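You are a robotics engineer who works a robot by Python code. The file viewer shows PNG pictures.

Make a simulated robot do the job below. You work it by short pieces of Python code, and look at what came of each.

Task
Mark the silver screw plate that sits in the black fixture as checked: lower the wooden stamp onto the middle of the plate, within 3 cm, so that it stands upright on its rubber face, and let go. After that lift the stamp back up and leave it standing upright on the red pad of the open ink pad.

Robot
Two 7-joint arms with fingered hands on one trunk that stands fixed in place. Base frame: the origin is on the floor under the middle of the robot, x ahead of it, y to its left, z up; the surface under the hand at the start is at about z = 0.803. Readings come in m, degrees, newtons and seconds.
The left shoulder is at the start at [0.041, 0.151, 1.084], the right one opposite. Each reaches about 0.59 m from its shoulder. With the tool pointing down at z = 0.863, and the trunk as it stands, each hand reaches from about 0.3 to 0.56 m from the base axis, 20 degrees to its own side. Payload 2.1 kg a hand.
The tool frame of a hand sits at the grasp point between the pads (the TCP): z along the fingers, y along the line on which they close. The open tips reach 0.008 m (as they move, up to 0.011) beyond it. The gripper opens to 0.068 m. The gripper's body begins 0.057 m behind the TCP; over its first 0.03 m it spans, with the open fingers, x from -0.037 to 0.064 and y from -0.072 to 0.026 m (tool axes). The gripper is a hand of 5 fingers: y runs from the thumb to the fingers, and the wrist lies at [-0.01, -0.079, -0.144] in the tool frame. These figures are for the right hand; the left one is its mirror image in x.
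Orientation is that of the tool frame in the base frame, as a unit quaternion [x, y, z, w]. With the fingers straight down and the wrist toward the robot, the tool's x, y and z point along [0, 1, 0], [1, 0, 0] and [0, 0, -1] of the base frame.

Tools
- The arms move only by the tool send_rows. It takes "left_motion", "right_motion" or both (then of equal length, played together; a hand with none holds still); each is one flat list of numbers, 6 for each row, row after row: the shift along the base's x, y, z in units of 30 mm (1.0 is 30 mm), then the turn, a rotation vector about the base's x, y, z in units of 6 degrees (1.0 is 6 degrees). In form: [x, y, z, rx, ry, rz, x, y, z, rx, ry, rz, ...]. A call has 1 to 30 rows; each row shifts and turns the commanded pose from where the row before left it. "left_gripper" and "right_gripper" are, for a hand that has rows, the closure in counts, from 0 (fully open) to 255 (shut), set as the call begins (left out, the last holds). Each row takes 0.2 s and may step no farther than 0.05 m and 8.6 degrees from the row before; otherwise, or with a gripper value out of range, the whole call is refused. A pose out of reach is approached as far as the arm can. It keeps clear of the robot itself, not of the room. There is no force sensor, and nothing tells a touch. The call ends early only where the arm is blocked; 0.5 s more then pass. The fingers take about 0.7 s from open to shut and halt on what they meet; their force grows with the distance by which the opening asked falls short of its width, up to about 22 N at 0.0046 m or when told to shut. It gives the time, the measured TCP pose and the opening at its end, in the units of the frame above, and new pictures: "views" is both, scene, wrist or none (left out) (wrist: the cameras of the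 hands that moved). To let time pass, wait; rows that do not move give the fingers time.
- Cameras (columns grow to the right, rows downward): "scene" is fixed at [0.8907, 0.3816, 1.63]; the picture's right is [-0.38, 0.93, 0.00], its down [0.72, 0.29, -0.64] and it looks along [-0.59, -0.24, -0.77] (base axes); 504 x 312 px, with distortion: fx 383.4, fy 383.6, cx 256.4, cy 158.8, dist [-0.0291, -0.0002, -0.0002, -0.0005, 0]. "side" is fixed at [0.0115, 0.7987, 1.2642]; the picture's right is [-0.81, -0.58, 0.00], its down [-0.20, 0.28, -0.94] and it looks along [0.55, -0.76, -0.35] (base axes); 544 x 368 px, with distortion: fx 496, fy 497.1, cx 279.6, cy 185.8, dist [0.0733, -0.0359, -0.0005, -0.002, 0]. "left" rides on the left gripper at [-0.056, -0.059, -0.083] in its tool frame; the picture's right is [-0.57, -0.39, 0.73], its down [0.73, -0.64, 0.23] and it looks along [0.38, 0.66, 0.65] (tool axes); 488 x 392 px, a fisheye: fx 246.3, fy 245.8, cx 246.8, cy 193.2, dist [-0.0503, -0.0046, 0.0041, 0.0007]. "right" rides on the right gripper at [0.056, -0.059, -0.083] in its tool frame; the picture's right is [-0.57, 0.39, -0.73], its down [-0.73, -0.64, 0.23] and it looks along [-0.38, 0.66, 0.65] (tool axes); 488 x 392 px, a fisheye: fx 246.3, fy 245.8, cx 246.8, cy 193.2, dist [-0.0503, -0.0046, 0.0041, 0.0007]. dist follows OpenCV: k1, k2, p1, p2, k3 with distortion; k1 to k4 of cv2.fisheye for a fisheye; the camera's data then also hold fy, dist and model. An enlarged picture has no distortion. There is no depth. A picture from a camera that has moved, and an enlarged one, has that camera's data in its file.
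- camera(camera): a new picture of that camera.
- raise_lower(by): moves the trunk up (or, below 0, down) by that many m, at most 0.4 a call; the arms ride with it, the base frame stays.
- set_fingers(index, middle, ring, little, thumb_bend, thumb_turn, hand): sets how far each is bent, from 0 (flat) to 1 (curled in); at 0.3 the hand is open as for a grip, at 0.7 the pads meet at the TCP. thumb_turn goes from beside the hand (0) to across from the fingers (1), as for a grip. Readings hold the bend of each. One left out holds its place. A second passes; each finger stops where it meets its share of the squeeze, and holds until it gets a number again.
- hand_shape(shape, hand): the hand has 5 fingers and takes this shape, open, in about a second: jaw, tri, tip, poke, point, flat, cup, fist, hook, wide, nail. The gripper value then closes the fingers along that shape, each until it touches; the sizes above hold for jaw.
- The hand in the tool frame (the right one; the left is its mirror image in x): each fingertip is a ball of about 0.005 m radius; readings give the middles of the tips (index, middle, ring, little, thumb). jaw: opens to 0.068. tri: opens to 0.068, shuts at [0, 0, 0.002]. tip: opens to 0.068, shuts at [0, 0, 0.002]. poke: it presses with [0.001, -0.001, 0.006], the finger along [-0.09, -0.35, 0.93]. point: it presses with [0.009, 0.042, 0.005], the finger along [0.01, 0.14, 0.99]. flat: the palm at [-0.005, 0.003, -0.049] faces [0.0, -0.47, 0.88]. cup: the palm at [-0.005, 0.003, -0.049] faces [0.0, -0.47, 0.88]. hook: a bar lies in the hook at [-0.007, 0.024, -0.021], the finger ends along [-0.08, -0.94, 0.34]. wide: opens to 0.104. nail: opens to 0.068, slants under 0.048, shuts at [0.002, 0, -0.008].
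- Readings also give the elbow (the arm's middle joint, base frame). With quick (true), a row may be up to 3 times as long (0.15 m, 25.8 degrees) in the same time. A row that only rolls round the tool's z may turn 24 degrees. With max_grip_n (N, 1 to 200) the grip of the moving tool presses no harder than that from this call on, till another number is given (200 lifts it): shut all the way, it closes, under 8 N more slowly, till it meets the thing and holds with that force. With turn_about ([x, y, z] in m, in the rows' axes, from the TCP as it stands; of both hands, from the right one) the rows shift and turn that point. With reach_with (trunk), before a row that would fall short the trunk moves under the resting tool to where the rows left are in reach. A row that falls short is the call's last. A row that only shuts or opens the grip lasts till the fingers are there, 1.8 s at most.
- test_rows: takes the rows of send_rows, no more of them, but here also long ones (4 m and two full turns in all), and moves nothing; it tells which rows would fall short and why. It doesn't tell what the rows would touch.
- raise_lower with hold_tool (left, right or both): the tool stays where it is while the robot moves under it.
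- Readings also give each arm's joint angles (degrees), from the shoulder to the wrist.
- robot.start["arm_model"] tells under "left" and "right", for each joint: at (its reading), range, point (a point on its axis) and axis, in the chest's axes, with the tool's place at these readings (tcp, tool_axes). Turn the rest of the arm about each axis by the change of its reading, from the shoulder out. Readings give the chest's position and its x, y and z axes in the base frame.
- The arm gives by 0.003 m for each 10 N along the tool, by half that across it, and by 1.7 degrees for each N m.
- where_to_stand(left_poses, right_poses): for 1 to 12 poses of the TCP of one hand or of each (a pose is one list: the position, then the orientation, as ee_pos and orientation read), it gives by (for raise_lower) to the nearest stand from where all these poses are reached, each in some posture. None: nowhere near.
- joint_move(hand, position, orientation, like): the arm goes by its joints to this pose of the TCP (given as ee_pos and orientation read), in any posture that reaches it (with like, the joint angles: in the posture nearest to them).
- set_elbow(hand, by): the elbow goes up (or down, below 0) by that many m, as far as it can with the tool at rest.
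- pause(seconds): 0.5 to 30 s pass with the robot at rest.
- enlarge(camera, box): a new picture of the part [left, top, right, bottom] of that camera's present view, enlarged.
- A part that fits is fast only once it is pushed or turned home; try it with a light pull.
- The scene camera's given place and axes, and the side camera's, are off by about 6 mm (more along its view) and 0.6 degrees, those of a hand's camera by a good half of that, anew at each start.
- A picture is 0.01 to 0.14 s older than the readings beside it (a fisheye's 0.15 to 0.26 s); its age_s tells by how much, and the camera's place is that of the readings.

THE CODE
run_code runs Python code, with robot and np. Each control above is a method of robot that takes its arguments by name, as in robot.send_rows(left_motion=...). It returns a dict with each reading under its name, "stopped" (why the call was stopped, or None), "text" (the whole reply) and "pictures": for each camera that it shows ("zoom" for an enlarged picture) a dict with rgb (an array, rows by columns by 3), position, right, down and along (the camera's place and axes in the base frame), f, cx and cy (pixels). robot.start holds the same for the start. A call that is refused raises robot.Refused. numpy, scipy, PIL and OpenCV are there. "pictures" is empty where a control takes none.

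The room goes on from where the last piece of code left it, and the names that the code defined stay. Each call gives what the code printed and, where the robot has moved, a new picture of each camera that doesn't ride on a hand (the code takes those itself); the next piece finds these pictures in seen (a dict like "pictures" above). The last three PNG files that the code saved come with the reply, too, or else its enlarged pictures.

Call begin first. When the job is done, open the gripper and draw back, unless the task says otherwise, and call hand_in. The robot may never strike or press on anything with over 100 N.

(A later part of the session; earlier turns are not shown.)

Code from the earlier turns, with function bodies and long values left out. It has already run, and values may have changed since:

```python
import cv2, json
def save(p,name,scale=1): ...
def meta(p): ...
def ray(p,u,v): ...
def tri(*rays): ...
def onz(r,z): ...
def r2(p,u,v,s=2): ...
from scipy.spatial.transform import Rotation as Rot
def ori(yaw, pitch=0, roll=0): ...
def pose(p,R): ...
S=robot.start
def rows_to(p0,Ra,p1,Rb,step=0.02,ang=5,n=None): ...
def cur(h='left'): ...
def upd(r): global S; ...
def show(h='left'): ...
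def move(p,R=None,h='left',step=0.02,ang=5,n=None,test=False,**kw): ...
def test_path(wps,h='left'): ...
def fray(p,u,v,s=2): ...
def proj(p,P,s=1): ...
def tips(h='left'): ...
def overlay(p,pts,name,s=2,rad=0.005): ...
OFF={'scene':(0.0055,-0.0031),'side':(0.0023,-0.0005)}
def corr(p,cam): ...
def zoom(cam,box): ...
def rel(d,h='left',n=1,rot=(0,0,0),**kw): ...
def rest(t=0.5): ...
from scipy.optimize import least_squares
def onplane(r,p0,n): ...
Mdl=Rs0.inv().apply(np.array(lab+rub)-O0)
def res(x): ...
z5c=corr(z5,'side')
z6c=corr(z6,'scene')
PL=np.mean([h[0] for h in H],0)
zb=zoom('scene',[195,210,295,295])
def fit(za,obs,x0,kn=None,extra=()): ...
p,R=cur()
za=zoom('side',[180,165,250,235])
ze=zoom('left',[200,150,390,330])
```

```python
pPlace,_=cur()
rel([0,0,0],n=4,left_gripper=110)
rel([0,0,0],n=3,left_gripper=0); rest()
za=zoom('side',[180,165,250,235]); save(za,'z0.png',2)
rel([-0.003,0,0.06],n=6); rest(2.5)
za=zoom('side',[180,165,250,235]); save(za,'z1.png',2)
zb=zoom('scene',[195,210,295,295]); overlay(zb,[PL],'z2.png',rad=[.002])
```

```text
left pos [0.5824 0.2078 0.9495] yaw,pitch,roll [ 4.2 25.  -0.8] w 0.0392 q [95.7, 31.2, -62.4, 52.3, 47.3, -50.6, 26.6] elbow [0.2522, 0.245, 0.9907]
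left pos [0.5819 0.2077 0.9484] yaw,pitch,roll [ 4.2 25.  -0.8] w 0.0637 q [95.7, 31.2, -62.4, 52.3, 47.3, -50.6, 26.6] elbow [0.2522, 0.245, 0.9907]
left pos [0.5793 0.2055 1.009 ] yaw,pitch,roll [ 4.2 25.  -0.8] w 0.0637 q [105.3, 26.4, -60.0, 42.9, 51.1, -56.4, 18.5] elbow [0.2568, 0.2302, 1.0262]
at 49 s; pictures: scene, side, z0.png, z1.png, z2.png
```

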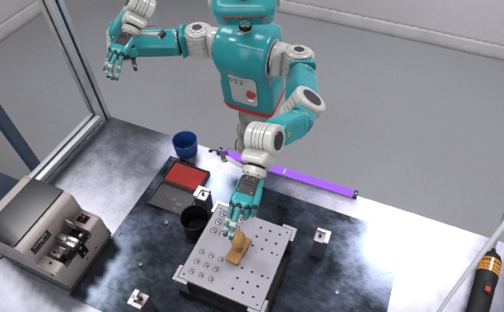

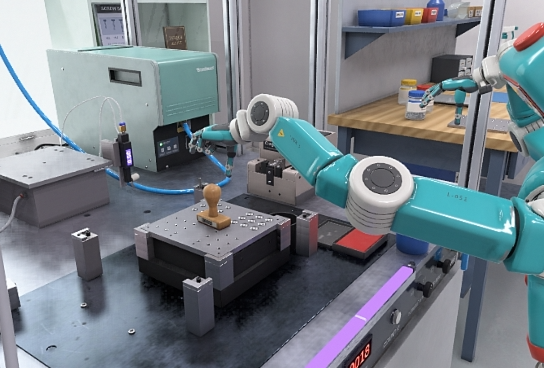

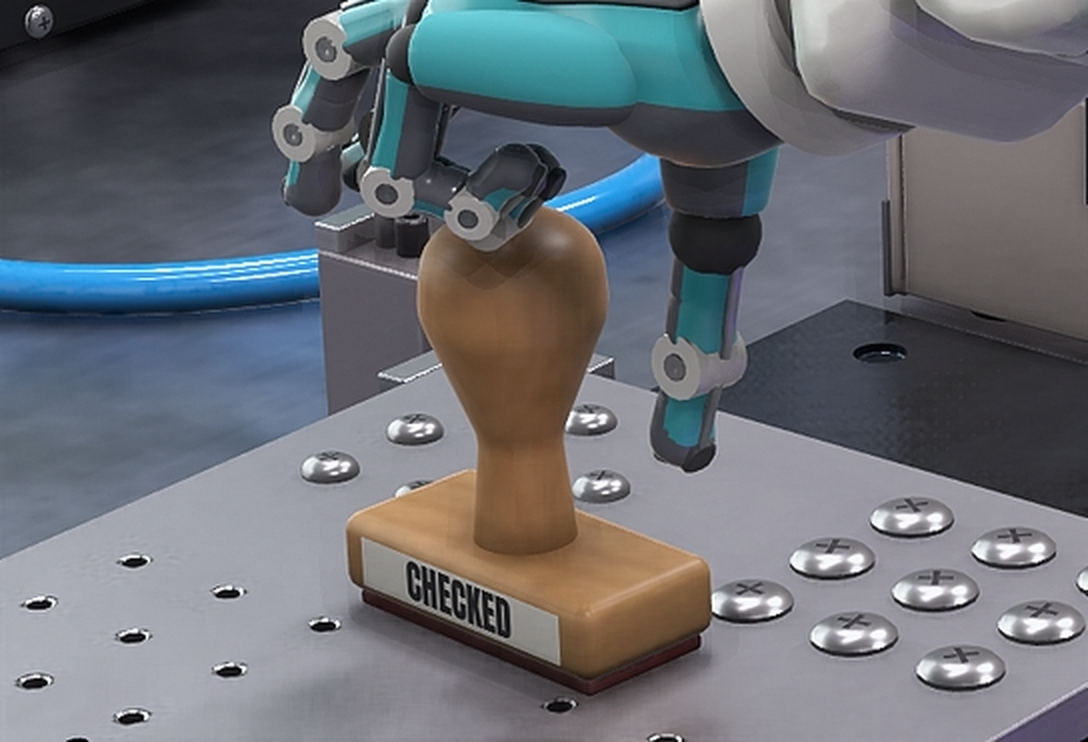

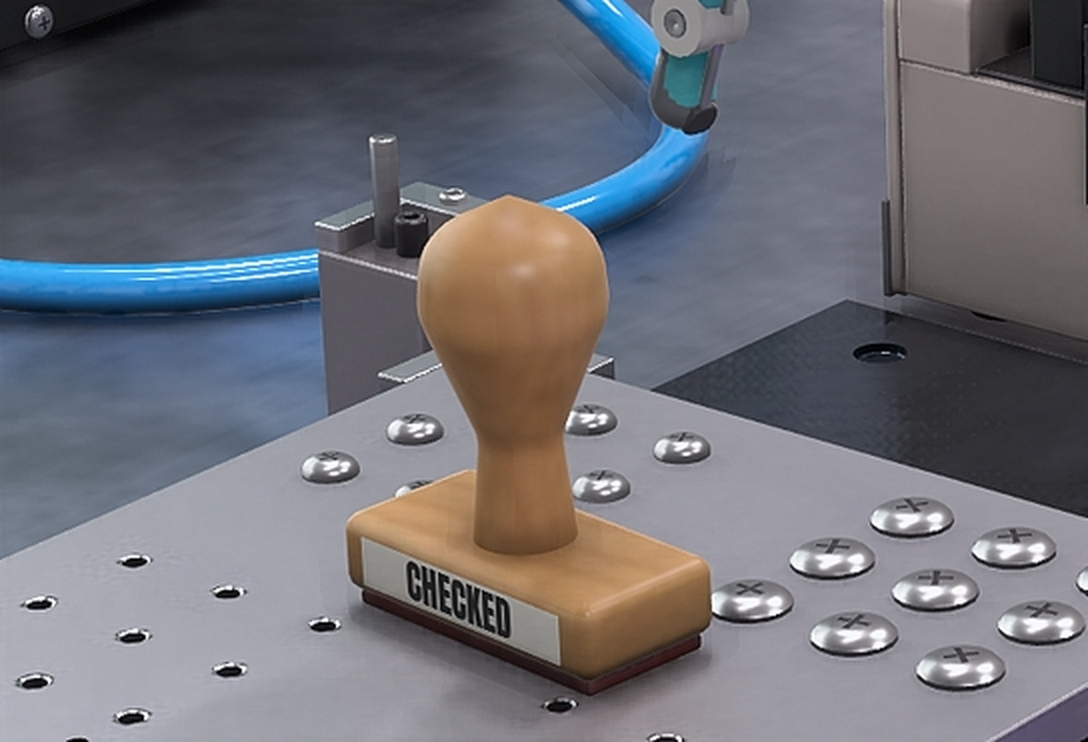

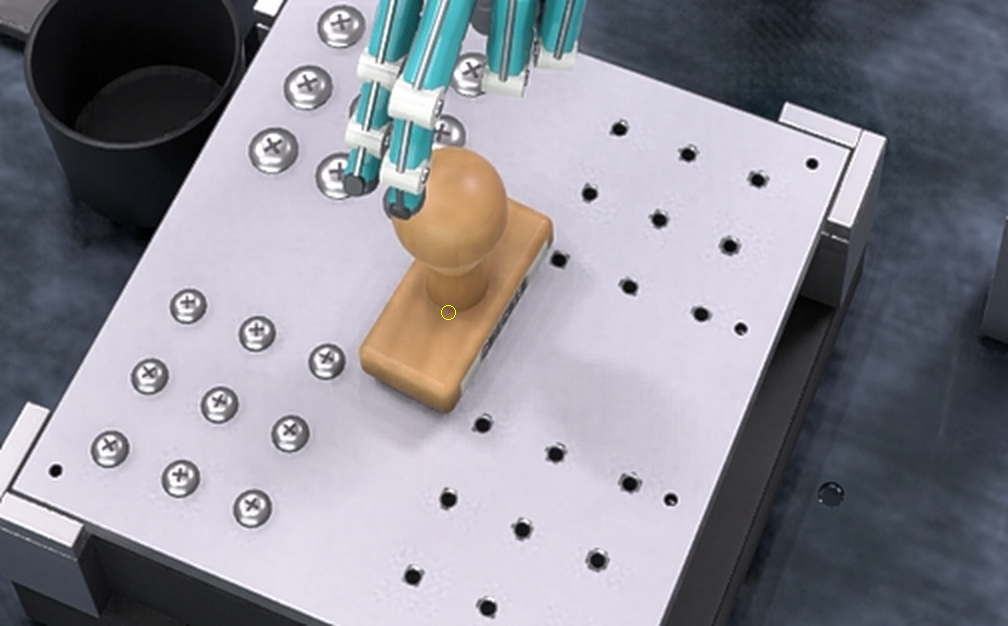

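```python
c=[onz(r2(za,*q),PL[2]) for q in [(364,601),(591,694),(701,648)]]
print(c,(c[0]+c[2])/2,np.degrees(np.arctan2(*(c[0]-c[1])[[1,0]])),np.degrees(np.arctan2(*(c[1]-c[2])[[1,0]]))-90)
K2=tri(r2(za,513,289),r2(zb,451,205)); print('knob',K2,'off middle',np.linalg.norm((K2[0]-PL)[:2])); K2=K2[0]
pc=[tri(r2(z5c,537,278),r2(z6c,368,222))[0],tri(r2(z5c,718,326),r2(z6c,444,112))[0],tri(r2(z5c,572,450),r2(z6c,657,183))[0]]
PAD=(pc[0]+pc[2])/2; print(pc,PAD)
for y in (4,12,20):
    g=np.array([0.582,0.2075,0.951]); print(y)
    test_path([(g+[0,0,.05],ori(y,25)),(g,ori(y,25)),(g+[0,0,.055],ori(y,25)),((0.45,0.15,1.01),ori(y-35,25)),(PAD+[0,0,.18],ori(y-85,25)),(PAD+[0,0,.055],ori(y-85,25))])
```

```text
[array([0.6089, 0.2198, 0.8908]), array([0.5529, 0.2247, 0.8908]), array([0.5499, 0.2008, 0.8908])] [0.5794 0.2103 0.8908] -5.0136344344945005 -7.061494561685095
knob (array([0.5793, 0.2097, 0.9515]), [0.0007, 0.0007]) off middle 0.0035020613942264986
[array([ 0.4323, -0.0729,  0.8185]), array([ 0.3718, -0.0726,  0.8192]), array([0.3715, 0.0255, 0.8196])] [ 0.4019 -0.0237  0.819 ]
4
every row is in reach
12
every row is in reach
20
every row is in reach
at 49 s; pictures: scene, side
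```

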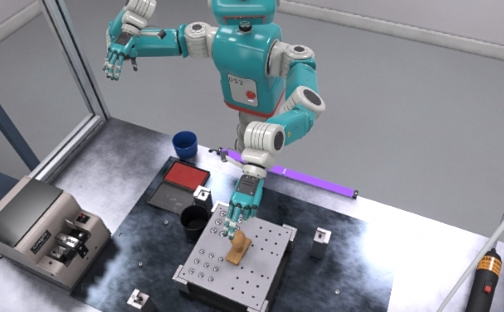

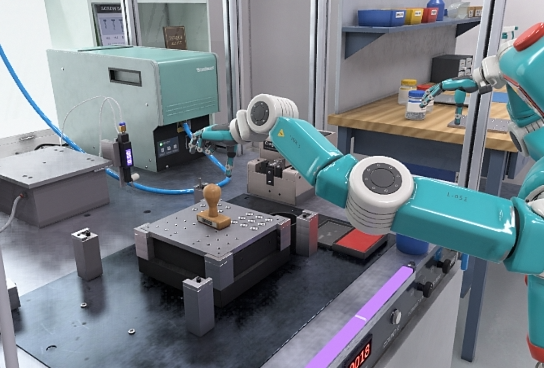

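```python
K2=np.array([0.5797,0.209,0.951]); R2=ori(15,25)
G2=K2-R2.apply([0.0003,-0.0005,0.0])
move(G2+[0,0,.045],R2,step=0.01,ang=3)
move(G2,R2,step=0.008); rest()
rel([0,0,0],n=3,left_gripper=100); rest()
p,R=cur(); print('knob in tool',R.inv().apply(K2-p))
T=tips()
ze=zoom('left',[200,150,390,330]); overlay(ze,list(T[[0,1,4]])+[K2],'z0.png',rad=[.005]*3+[.0155])
za=zoom('side',[180,165,250,235]); overlay(za,list(T[[0,1,4]])+[K2],'z1.png',rad=[.005]*3+[.0155])
zb=zoom('scene',[210,215,275,270]); overlay(zb,list(T[[0,1,4]])+[K2],'z2.png',rad=[.005]*3+[.0155])
```

```text
left pos [0.5796 0.2097 0.9971] yaw,pitch,roll [15.1 25.1  0. ] w 0.0637 q [104.3, 25.2, -64.1, 46.4, 39.1, -61.0, 35.8] elbow [0.2578, 0.2243, 1.0223]
left pos [0.58   0.2099 0.951 ] yaw,pitch,roll [15.1 25.  -0. ] w 0.0637 q [97.1, 28.9, -66.1, 53.6, 35.7, -57.9, 42.7] elbow [0.2526, 0.2365, 0.9937]
left pos [0.58   0.2099 0.951 ] yaw,pitch,roll [15.1 25.  -0. ] w 0.0419 q [97.1, 28.9, -66.1, 53.6, 35.7, -57.9, 42.7] elbow [0.2526, 0.2365, 0.9937]
knob in tool [-0.0008 -0.0005 -0.0002]
at 55 s; pictures: scene, side, z0.png, z1.png, z2.png
```

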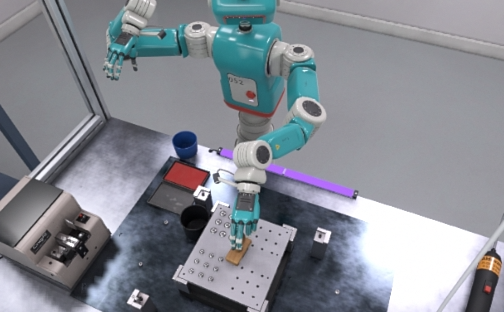

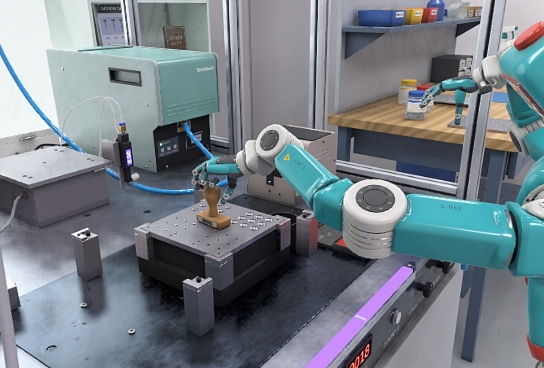

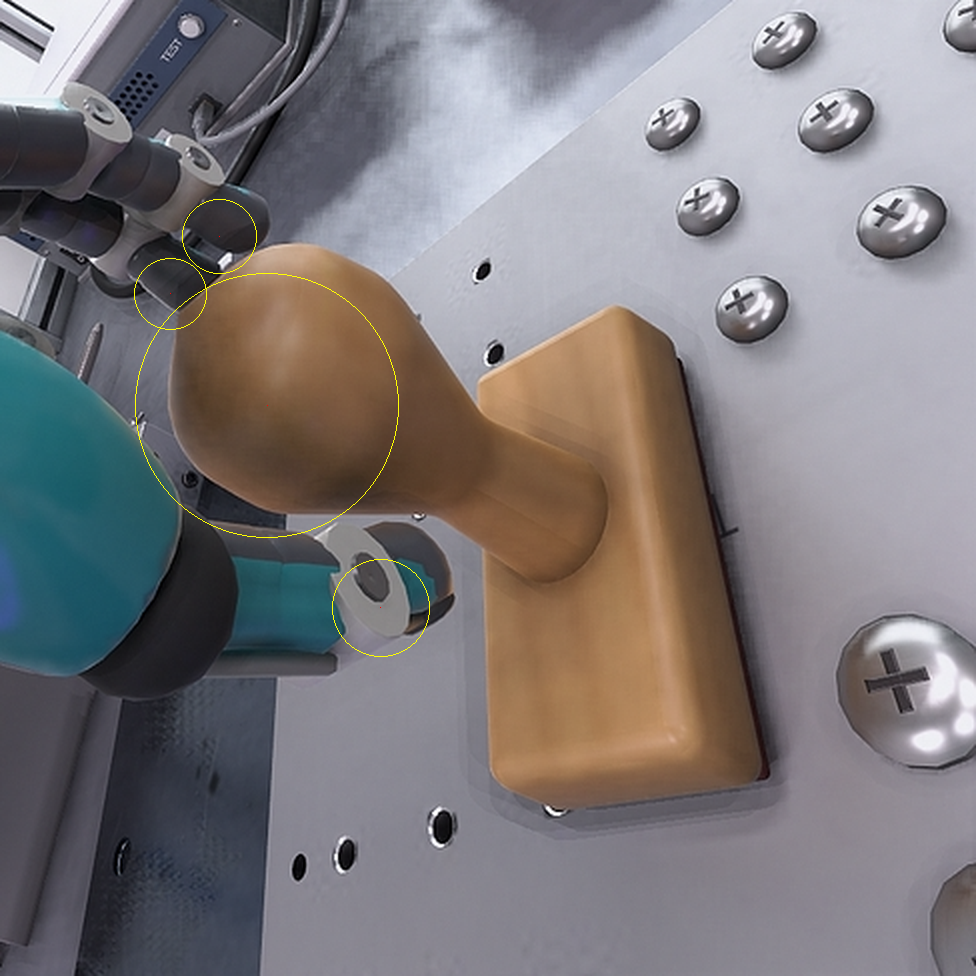

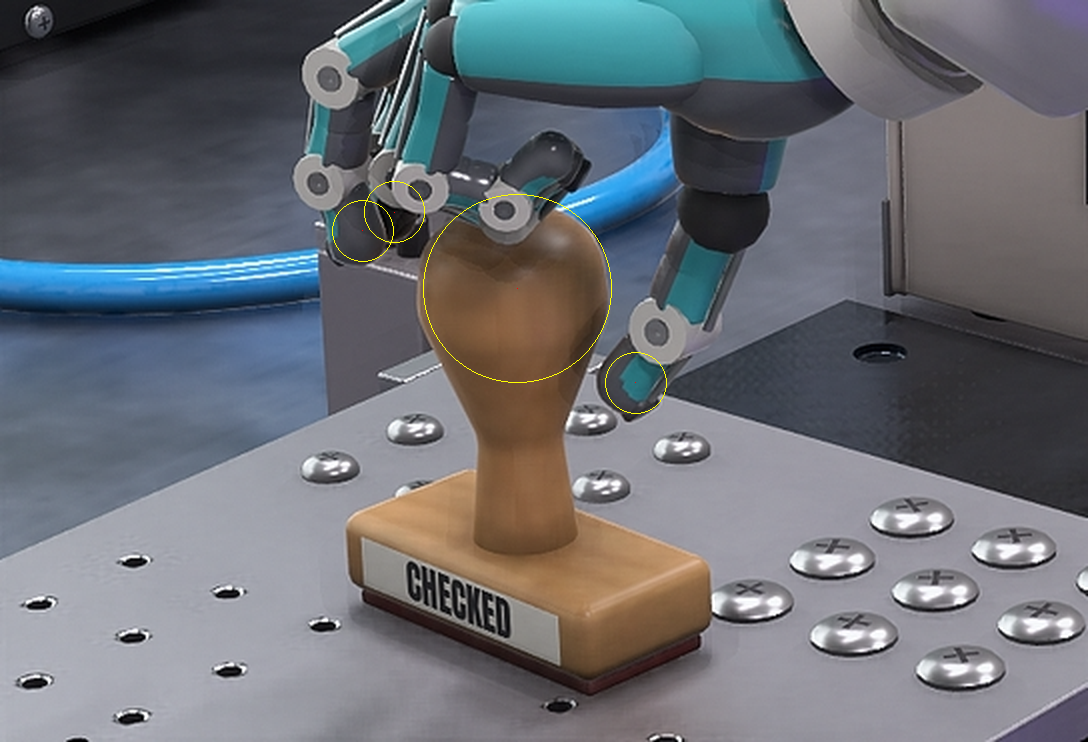

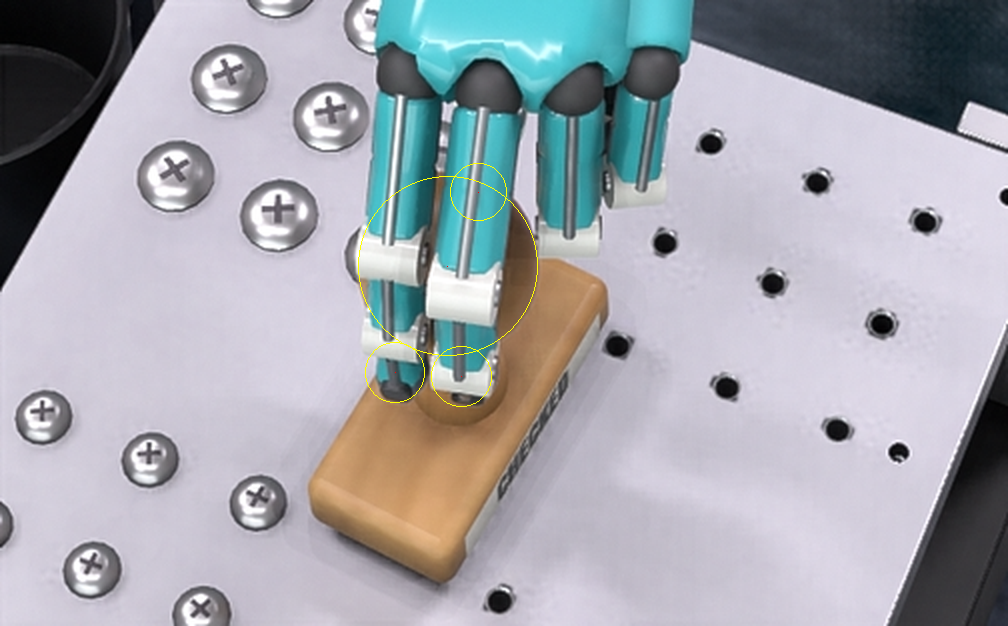

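```python
rel([0.0013,-0.0012,0],n=1)
rel([0,0,0],n=6,left_gripper=255,max_grip_n=7); rest(); print(S['left_fingertips'])
pG2,RG2=cur()
ze=zoom('left',[200,150,390,330]); save(ze,'z0.png',2)
rel([0,0,0.02],n=4); rest(); print(S['left_fingertips'])
ze=zoom('left',[200,150,390,330]); save(ze,'z1.png',2)
za=zoom('side',[175,155,255,235]); save(za,'z2.png',2)
```

```text
left pos [0.5831 0.2086 0.9513] yaw,pitch,roll [15.  25.1 -0.1] w 0.0423 q [97.3, 28.0, -66.1, 52.1, 35.7, -57.3, 42.4] elbow [0.2546, 0.2305, 0.999]
left pos [0.5831 0.2089 0.9512] yaw,pitch,roll [15.1 25.  -0. ] w 0.0243 q [97.3, 28.0, -66.1, 52.2, 35.7, -57.4, 42.4] elbow [0.2546, 0.2305, 0.999]
[[-0.0062, 0.0158, 0.0038], [0.0061, 0.0151, 0.0026], [0.0163, -0.0046, -0.042], [0.0229, -0.0062, -0.0468], [0.0001, -0.0188, 0.0009]]
left pos [0.5828 0.2088 0.9708] yaw,pitch,roll [15.  25.1 -0.1] w 0.0247 q [100.3, 26.5, -65.1, 49.2, 37.2, -58.7, 39.2] elbow [0.2584, 0.2273, 1.0085]
[[-0.0062, 0.0158, 0.0038], [0.0061, 0.0151, 0.0026], [0.0163, -0.0046, -0.042], [0.0229, -0.0062, -0.0468], [0.0001, -0.0188, 0.0009]]
at 60 s; pictures: scene, side, z0.png, z1.png, z2.png
```

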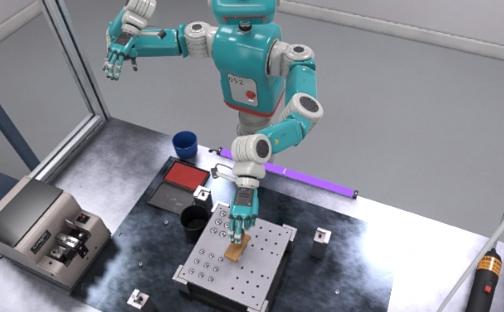

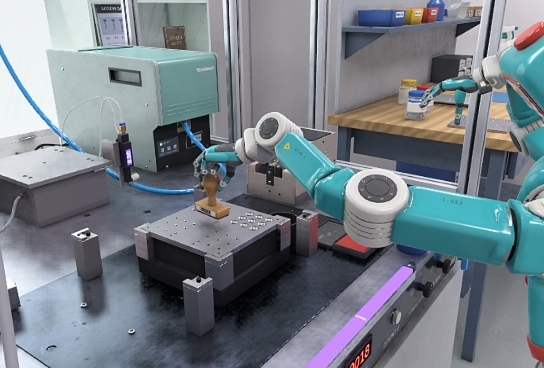

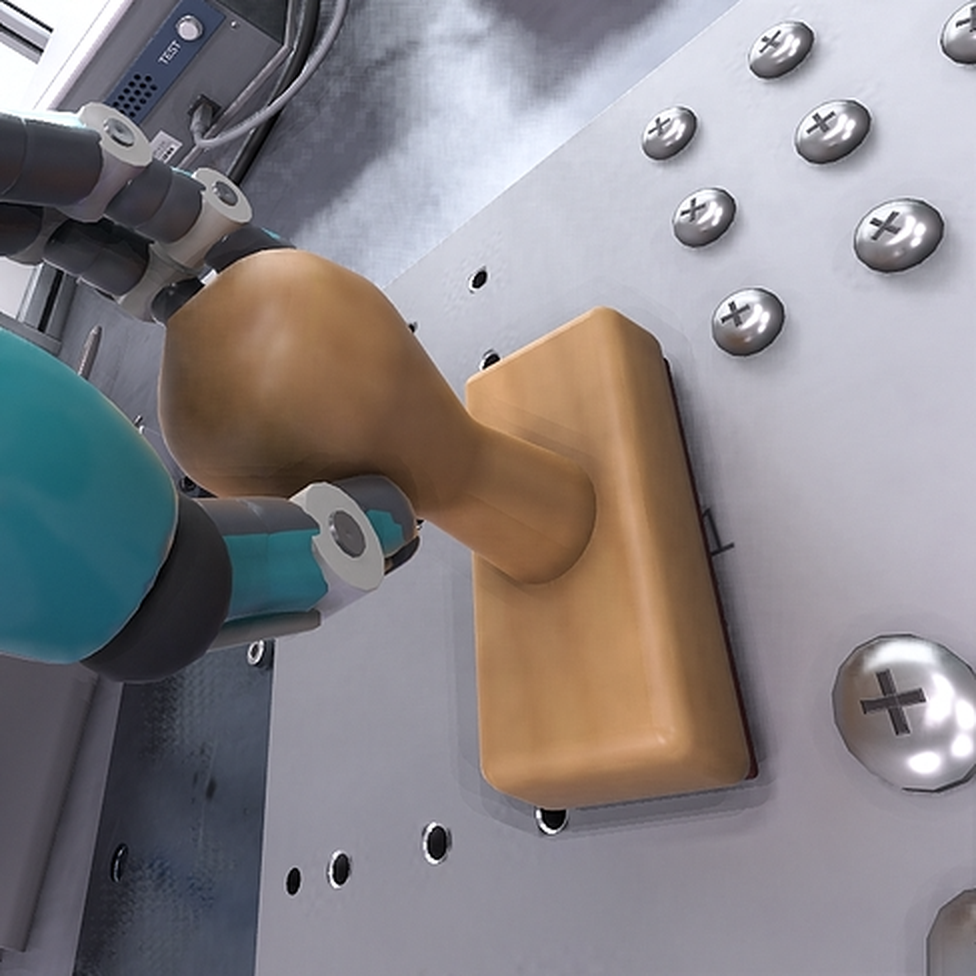

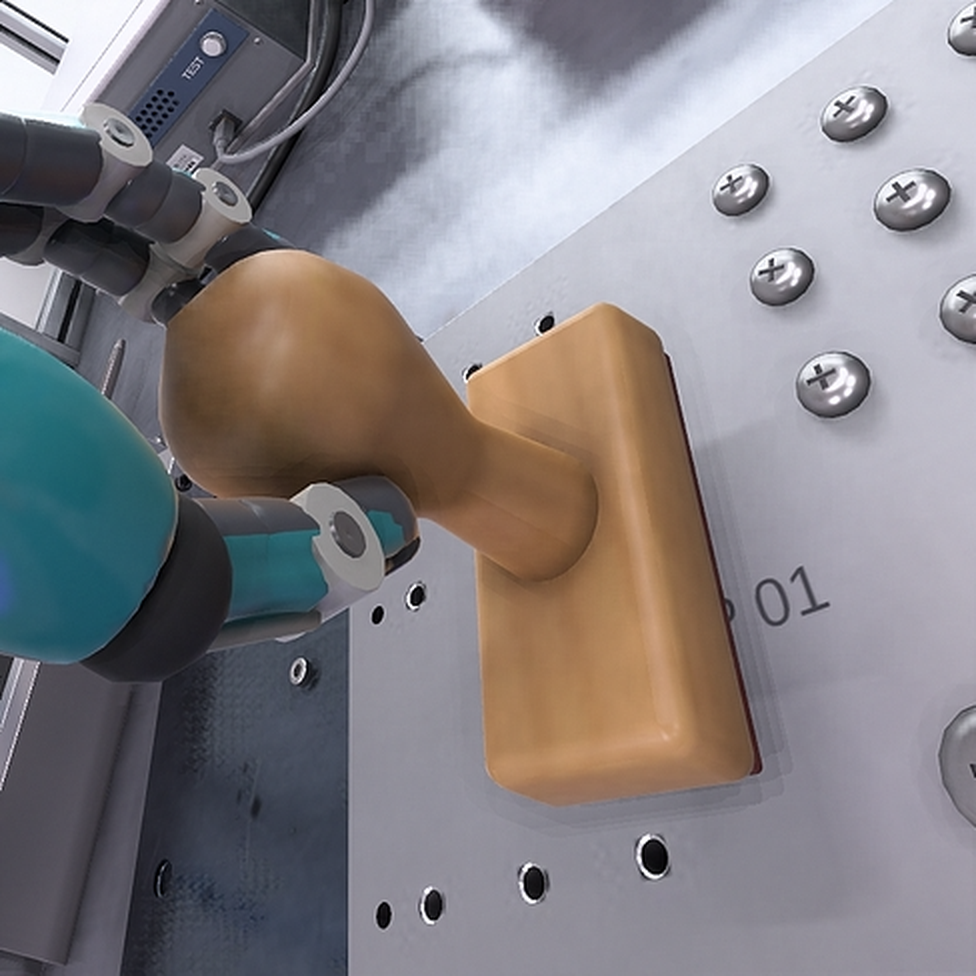

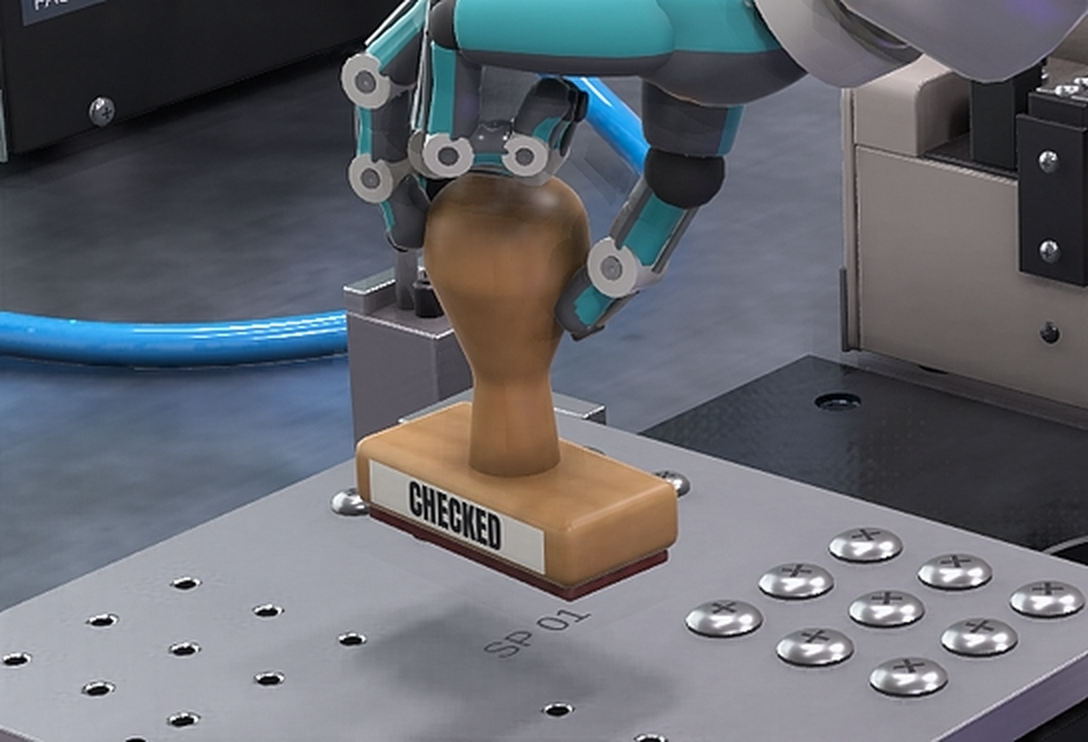

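```python
move((0.58,0.208,1.0),R2,step=0.01)
move((0.46,0.13,1.0),ori(-25,25),step=0.012,ang=3)
move((PAD[0],PAD[1],0.99),ori(-69.5,25),step=0.012,ang=3); rest(); print(S['left_fingertips'],S['chest position'])
c=robot.camera(camera='left')['pictures']['left']; overlay(c,pc+[PAD],'z0.png',rad=.002)
```

```text
left pos [0.579  0.2071 1.002 ] yaw,pitch,roll [14.6 25.  -0.1] w 0.024 q [104.8, 24.7, -63.7, 45.6, 39.5, -61.2, 34.7] elbow [0.2566, 0.2175, 1.0246]
left pos [0.4613 0.1315 1.0004] yaw,pitch,roll [-24.7  24.8   0.2] w 0.0238 q [93.4, 49.7, -52.3, 99.2, 68.5, -66.0, 21.7] elbow [0.2116, 0.3044, 0.988]
left pos [ 0.3992 -0.0232  0.9888] yaw,pitch,roll [-69.4  25.1  -0.2] w 0.0238 q [90.9, 29.2, -52.0, 94.1, 93.2, -62.8, -8.0] elbow [0.2538, 0.2407, 0.9788]
[[-0.0075, 0.0163, 0.0028], [0.0061, 0.0151, 0.0026], [0.0168, -0.0034, -0.0429], [0.0237, -0.0042, -0.0471], [0.0001, -0.0188, 0.0009]] [0.0387, -0.0011, 0.9888]
at 70 s; pictures: scene, side, z0.png
```

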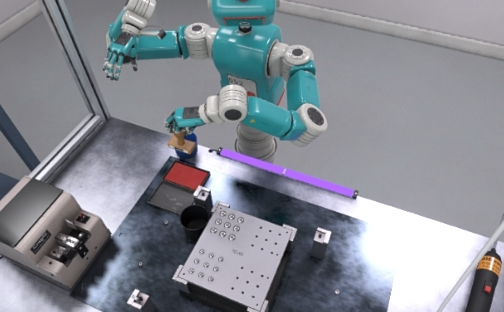

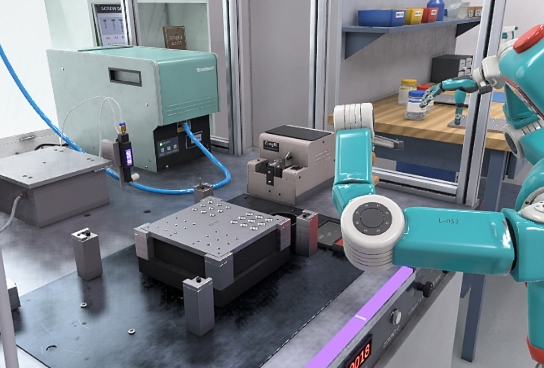

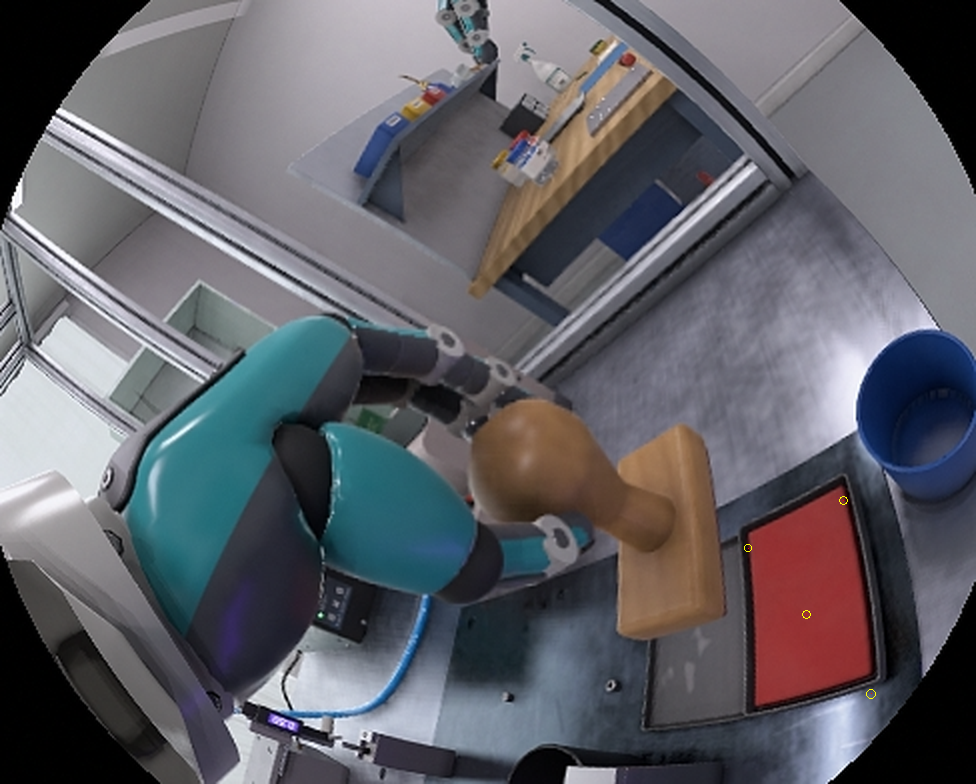

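```python
OFF['left']=(0.003,-0.0033)
R3=ori(-69.5,25)
zw1=zoom('left',[290,200,470,380]); overlay(zw1,pc+[PAD],'z0.png',rad=.002)
move((PAD[0],PAD[1],0.92),R3,step=0.012); rest()
zw2=zoom('left',[250,160,470,390]); overlay(zw2,pc+[PAD],'z1.png',rad=.002)
zb=zoom('scene',[140,115,230,205]); T=tips(); overlay(zb,pc+[PAD]+list(T[[0,1,4]]),'z2.png',rad=[.002]*4+[.005]*3)
```

```text
left pos [ 0.4021 -0.0239  0.9205] yaw,pitch,roll [-69.7  25.    0.1] w 0.0237 q [79.3, 31.7, -54.5, 98.7, 88.0, -55.4, -12.4] elbow [0.2434, 0.2448, 0.933]
at 72 s; pictures: scene, side, z0.png, z1.png, z2.png
```

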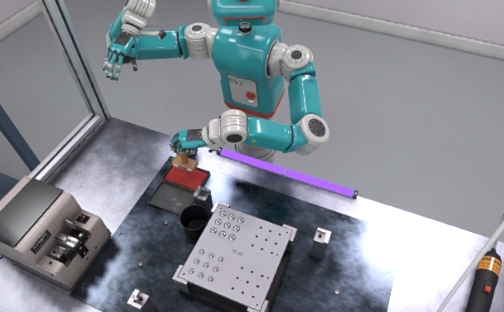

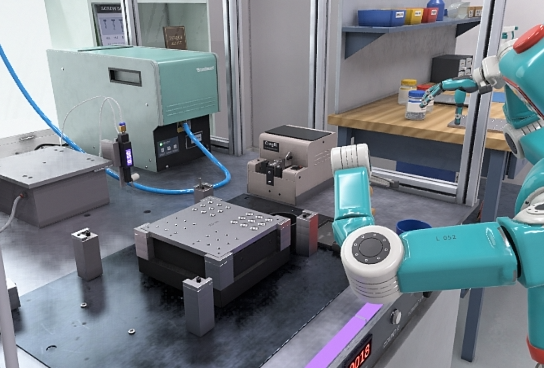

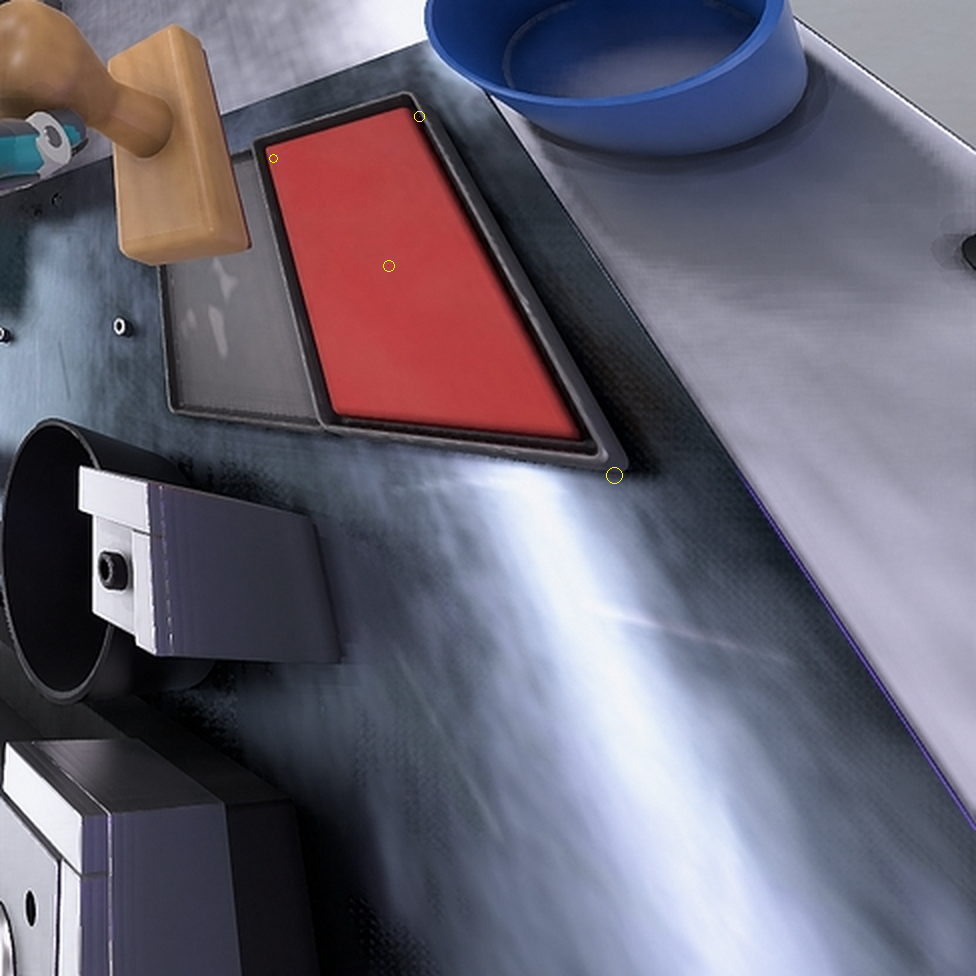

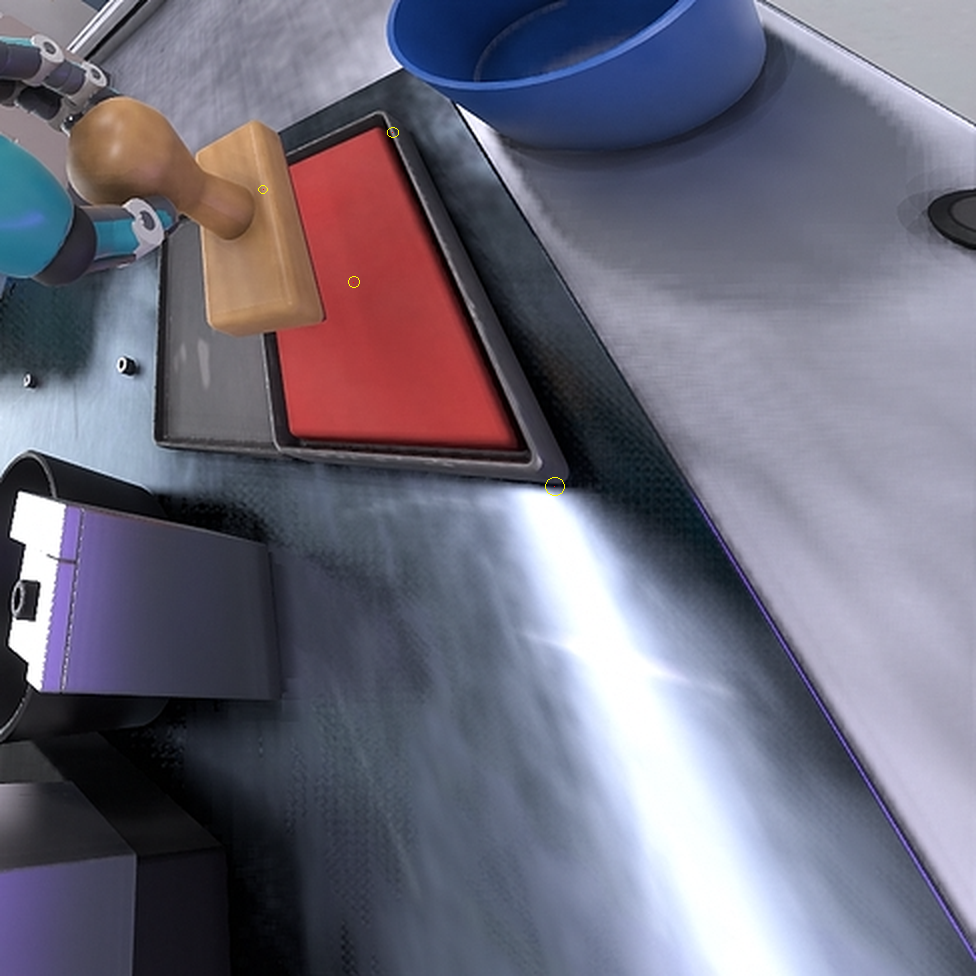

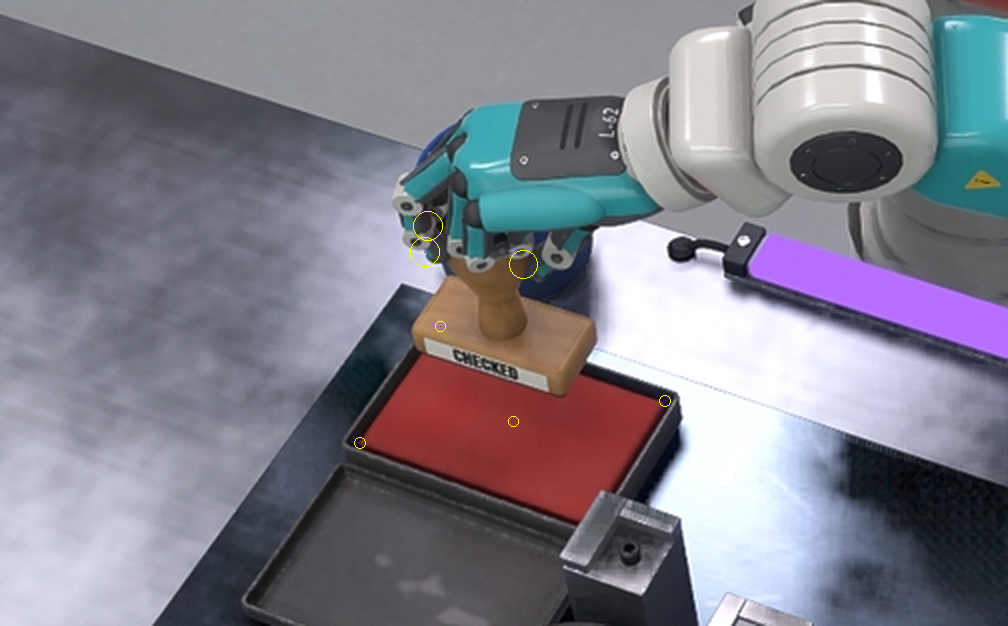

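```python
cs={'(-x,-y)':((405,107),(378,127)),'(-x,+y)':((579,438),(518,448)),'(+x,+y)':((333,413),(291,436))}
W=[]
for k,(a,b) in cs.items():
    print(k,tri(r2(zw1,*a),r2(zw2,*b)),onz(r2(zw1,*a),0.819),onz(r2(zw2,*b),0.819)); W.append(onz(r2(zw2,*b),0.819))
print('+x,-y',onz(r2(zw1,265,149),0.819))
print('mid',(W[0]+W[2])/2)
# scene + hand camera
print(tri(r2(zw2,518,448),r2(zb,665,401)))
# stamp label in the scene camera
p,R=cur(); kn=p+R.apply([0.0,-0.0005,0.0005])
zb2=dict(zb); zb2['position']=zb['position']-0.004*zb['right']-0.001*zb['down']
x=fit(zb2,[(425,337),(547,376),(549,391),(426,352),None,None,None],[0.402,-0.024,0.86,0,0,-90],kn,extra=[(zw2,[-0.0275,-0.0135,0.001],(325,319))])
print(Rot.from_rotvec(x[3:],degrees=True).apply([[0,0,1],[1,0,0]]))
print([onz(r2(zb2,*q),0.819) for q in [(360,443),(665,401)]],tri(r2(zw2,518,448),r2(zb2,665,401)))
```

```text
(-x,-y) (array([ 0.3753, -0.0779,  0.8191]), [0.0006, 0.0006]) [ 0.3748 -0.0782  0.819 ] [ 0.3759 -0.0778  0.819 ]
(-x,+y) (array([0.3731, 0.0199, 0.8253]), [0.0002, 0.0002]) [0.3746 0.0191 0.819 ] [0.3753 0.0192 0.819 ]
(+x,+y) (array([0.4357, 0.0185, 0.8193]), [0.0, 0.0]) [0.4358 0.0184 0.819 ] [0.4359 0.0185 0.819 ]
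+x,-y [ 0.4349 -0.0783  0.819 ]
mid [ 0.4059 -0.0297  0.819 ]
(array([0.3733, 0.0229, 0.8216]), [0.0034, 0.0034])
[  0.4017  -0.0236   0.8619  -0.1572   0.8192 -88.1105] [-3.5  2.1 -3.3 -0.3 -2.4 -1.3 -1.3  1.1  5.8  4.4  0.9 -0.7  9.6]
[[ 0.011  -0.0072  0.9999]
 [ 0.0329 -0.9994 -0.0076]]
[array([ 0.433 , -0.0768,  0.819 ]), array([0.3716, 0.021 , 0.819 ])] (array([0.3738, 0.021 , 0.8221]), [0.0014, 0.0014])
at 72 s; pictures: none, as the robot has not moved
```

```python
R3=ori(-71,25)
move((0.4042,-0.029,0.905),R3,step=0.006)
rel([0,0,-0.017],n=4); rest()
zw=zoom('left',[200,150,400,340]); save(zw,'z0.png',2)
zb=zoom('scene',[152,140,222,198]); save(zb,'z1.png',2)
```

```text
left pos [ 0.4048 -0.029   0.9049] yaw,pitch,roll [-71.1  25.1   0.1] w 0.023 q [77.1, 30.5, -55.2, 97.0, 87.9, -54.0, -16.0] elbow [0.2455, 0.2435, 0.9279]
left pos [ 0.4035 -0.0281  0.8869] yaw,pitch,roll [-71.1  25.1   0.1] w 0.023 q [74.3, 31.0, -55.7, 97.4, 86.9, -52.1, -17.5] elbow [0.2418, 0.2465, 0.9214]
at 75 s; pictures: scene, side, z0.png, z1.png
```

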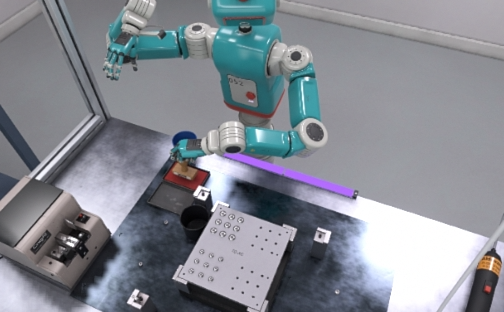

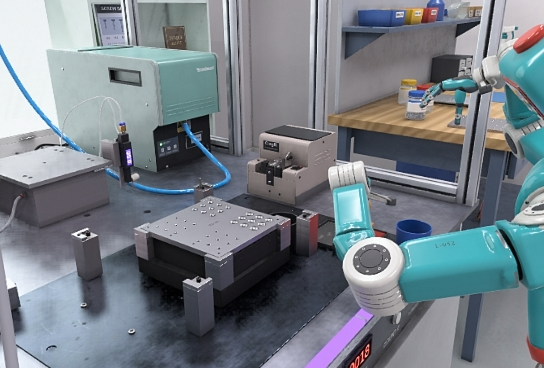

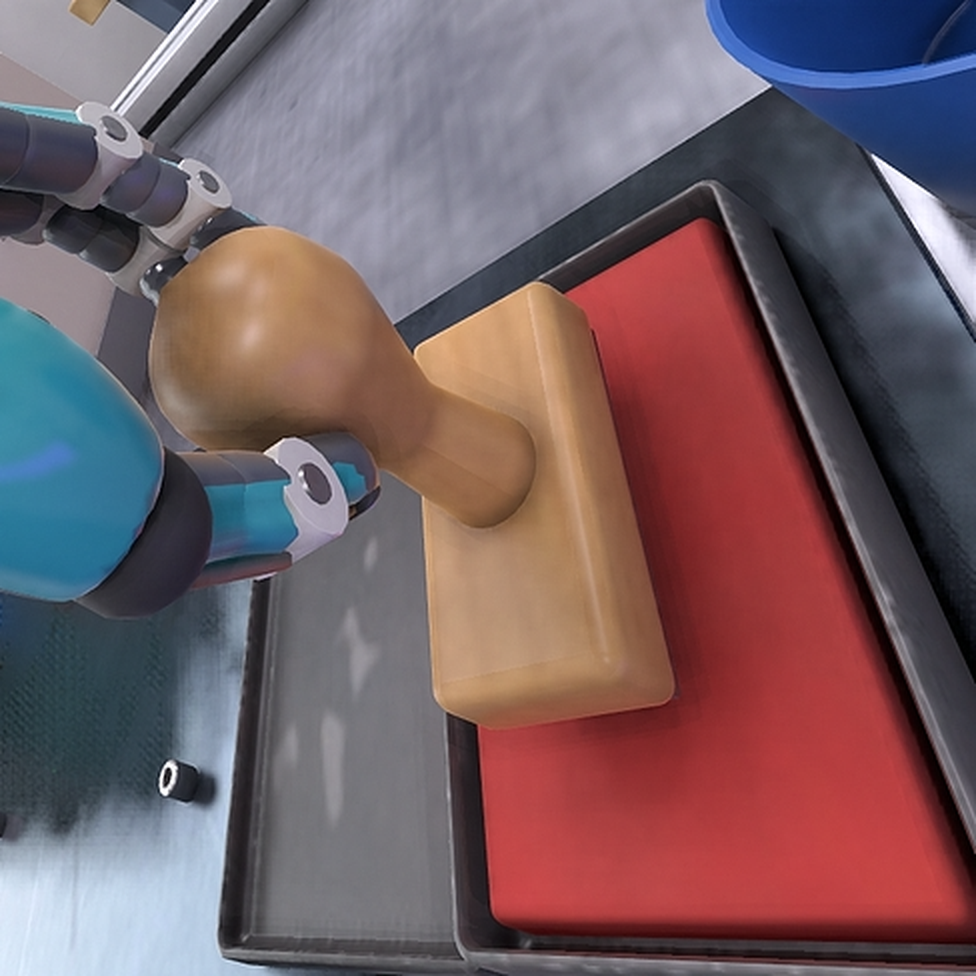

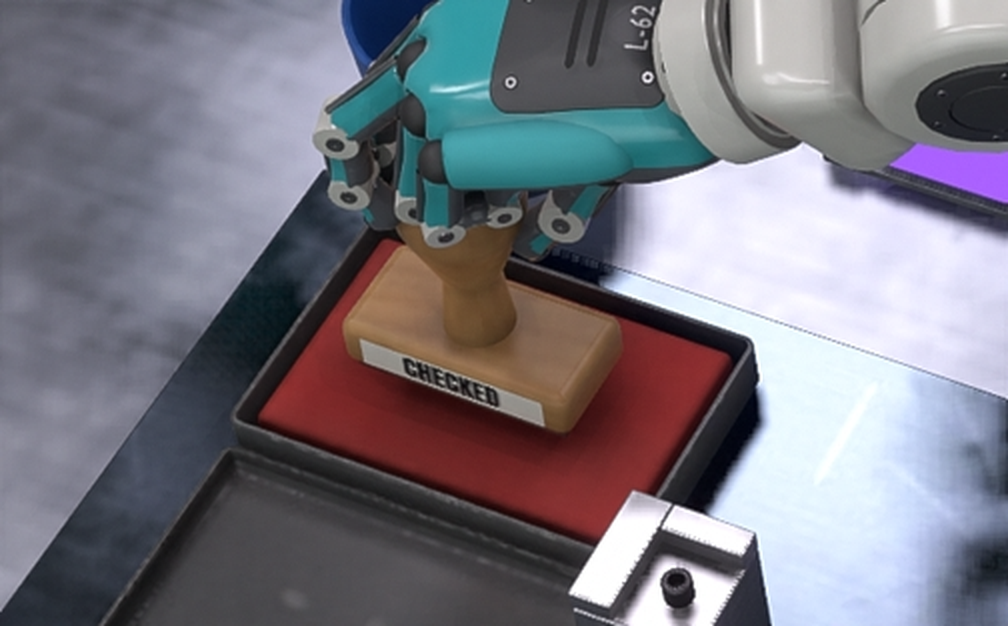

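```python
def gray(p): return cv2.resize(cv2.cvtColor(np.asarray(p['rgb']).astype(np.uint8),cv2.COLOR_RGB2GRAY),None,fx=4,fy=4,interpolation=cv2.INTER_CUBIC)
def track(a,b,box,m=60):
    A,B=gray(a),gray(b); l,t,r,bt=[2*v for v in box]
    tm=A[t:bt,l:r]; l0,t0=max(l-m,0),max(t-m,0); sr=B[t0:bt+m,l0:r+m]
    res=cv2.matchTemplate(sr,tm,cv2.TM_CCOEFF_NORMED); _,mx,_,loc=cv2.minMaxLoc(res)
    return ((loc[0]+l0-l)/2,(loc[1]+t0-t)/2,round(mx,2))
zb0,zw0=zb,zw
def step(dz):
    global zb,zw
    rel([0,0,-dz],n=2); rest()
    zb=zoom('scene',[152,140,222,198]); zw=zoom('left',[200,150,400,340])
    print(' label',track(zb0,zb,(395,352,505,412)),'hand',track(zb0,zb,(490,10,670,110)),'| wrist: knob',track(zw0,zw,(160,220,400,400)),'base',track(zw0,zw,(440,600,650,700)))
step(0.002); step(0.002); step(0.002)
save(zw,'z0.png',2); save(zb,'z1.png',2)
```

```text
left pos [ 0.4047 -0.0282  0.8869] yaw,pitch,roll [-71.1  25.1   0.1] w 0.023 q [74.0, 30.9, -55.8, 97.3, 86.8, -51.9, -17.9] elbow [0.2385, 0.2452, 0.9137]
 label (0.0, 6.0, 0.99) hand (0.0, 7.5, 0.99) | wrist: knob (0.0, 0.0, 0.99) base (0.0, 0.0, 1.0)
left pos [ 0.4052 -0.0283  0.8828] yaw,pitch,roll [-71.1  25.1   0.1] w 0.023 q [73.6, 30.9, -55.9, 97.1, 86.7, -51.7, -18.2] elbow [0.2383, 0.2424, 0.9174]
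 label (1.0, 12.5, 0.99) hand (0.5, 15.0, 0.99) | wrist: knob (0.0, 0.0, 0.98) base (0.0, 0.0, 1.0)
left pos [ 0.406  -0.0287  0.8806] yaw,pitch,roll [-71.1  25.1   0.1] w 0.023 q [73.3, 30.8, -56.0, 97.0, 86.7, -51.5, -18.5] elbow [0.2395, 0.2469, 0.9134]
 label (0.5, 17.5, 0.96) hand (0.5, 22.0, 0.99) | wrist: knob (0.0, 0.0, 0.96) base (0.0, 0.0, 1.0)
at 78 s; pictures: scene, side, z0.png, z1.png
```

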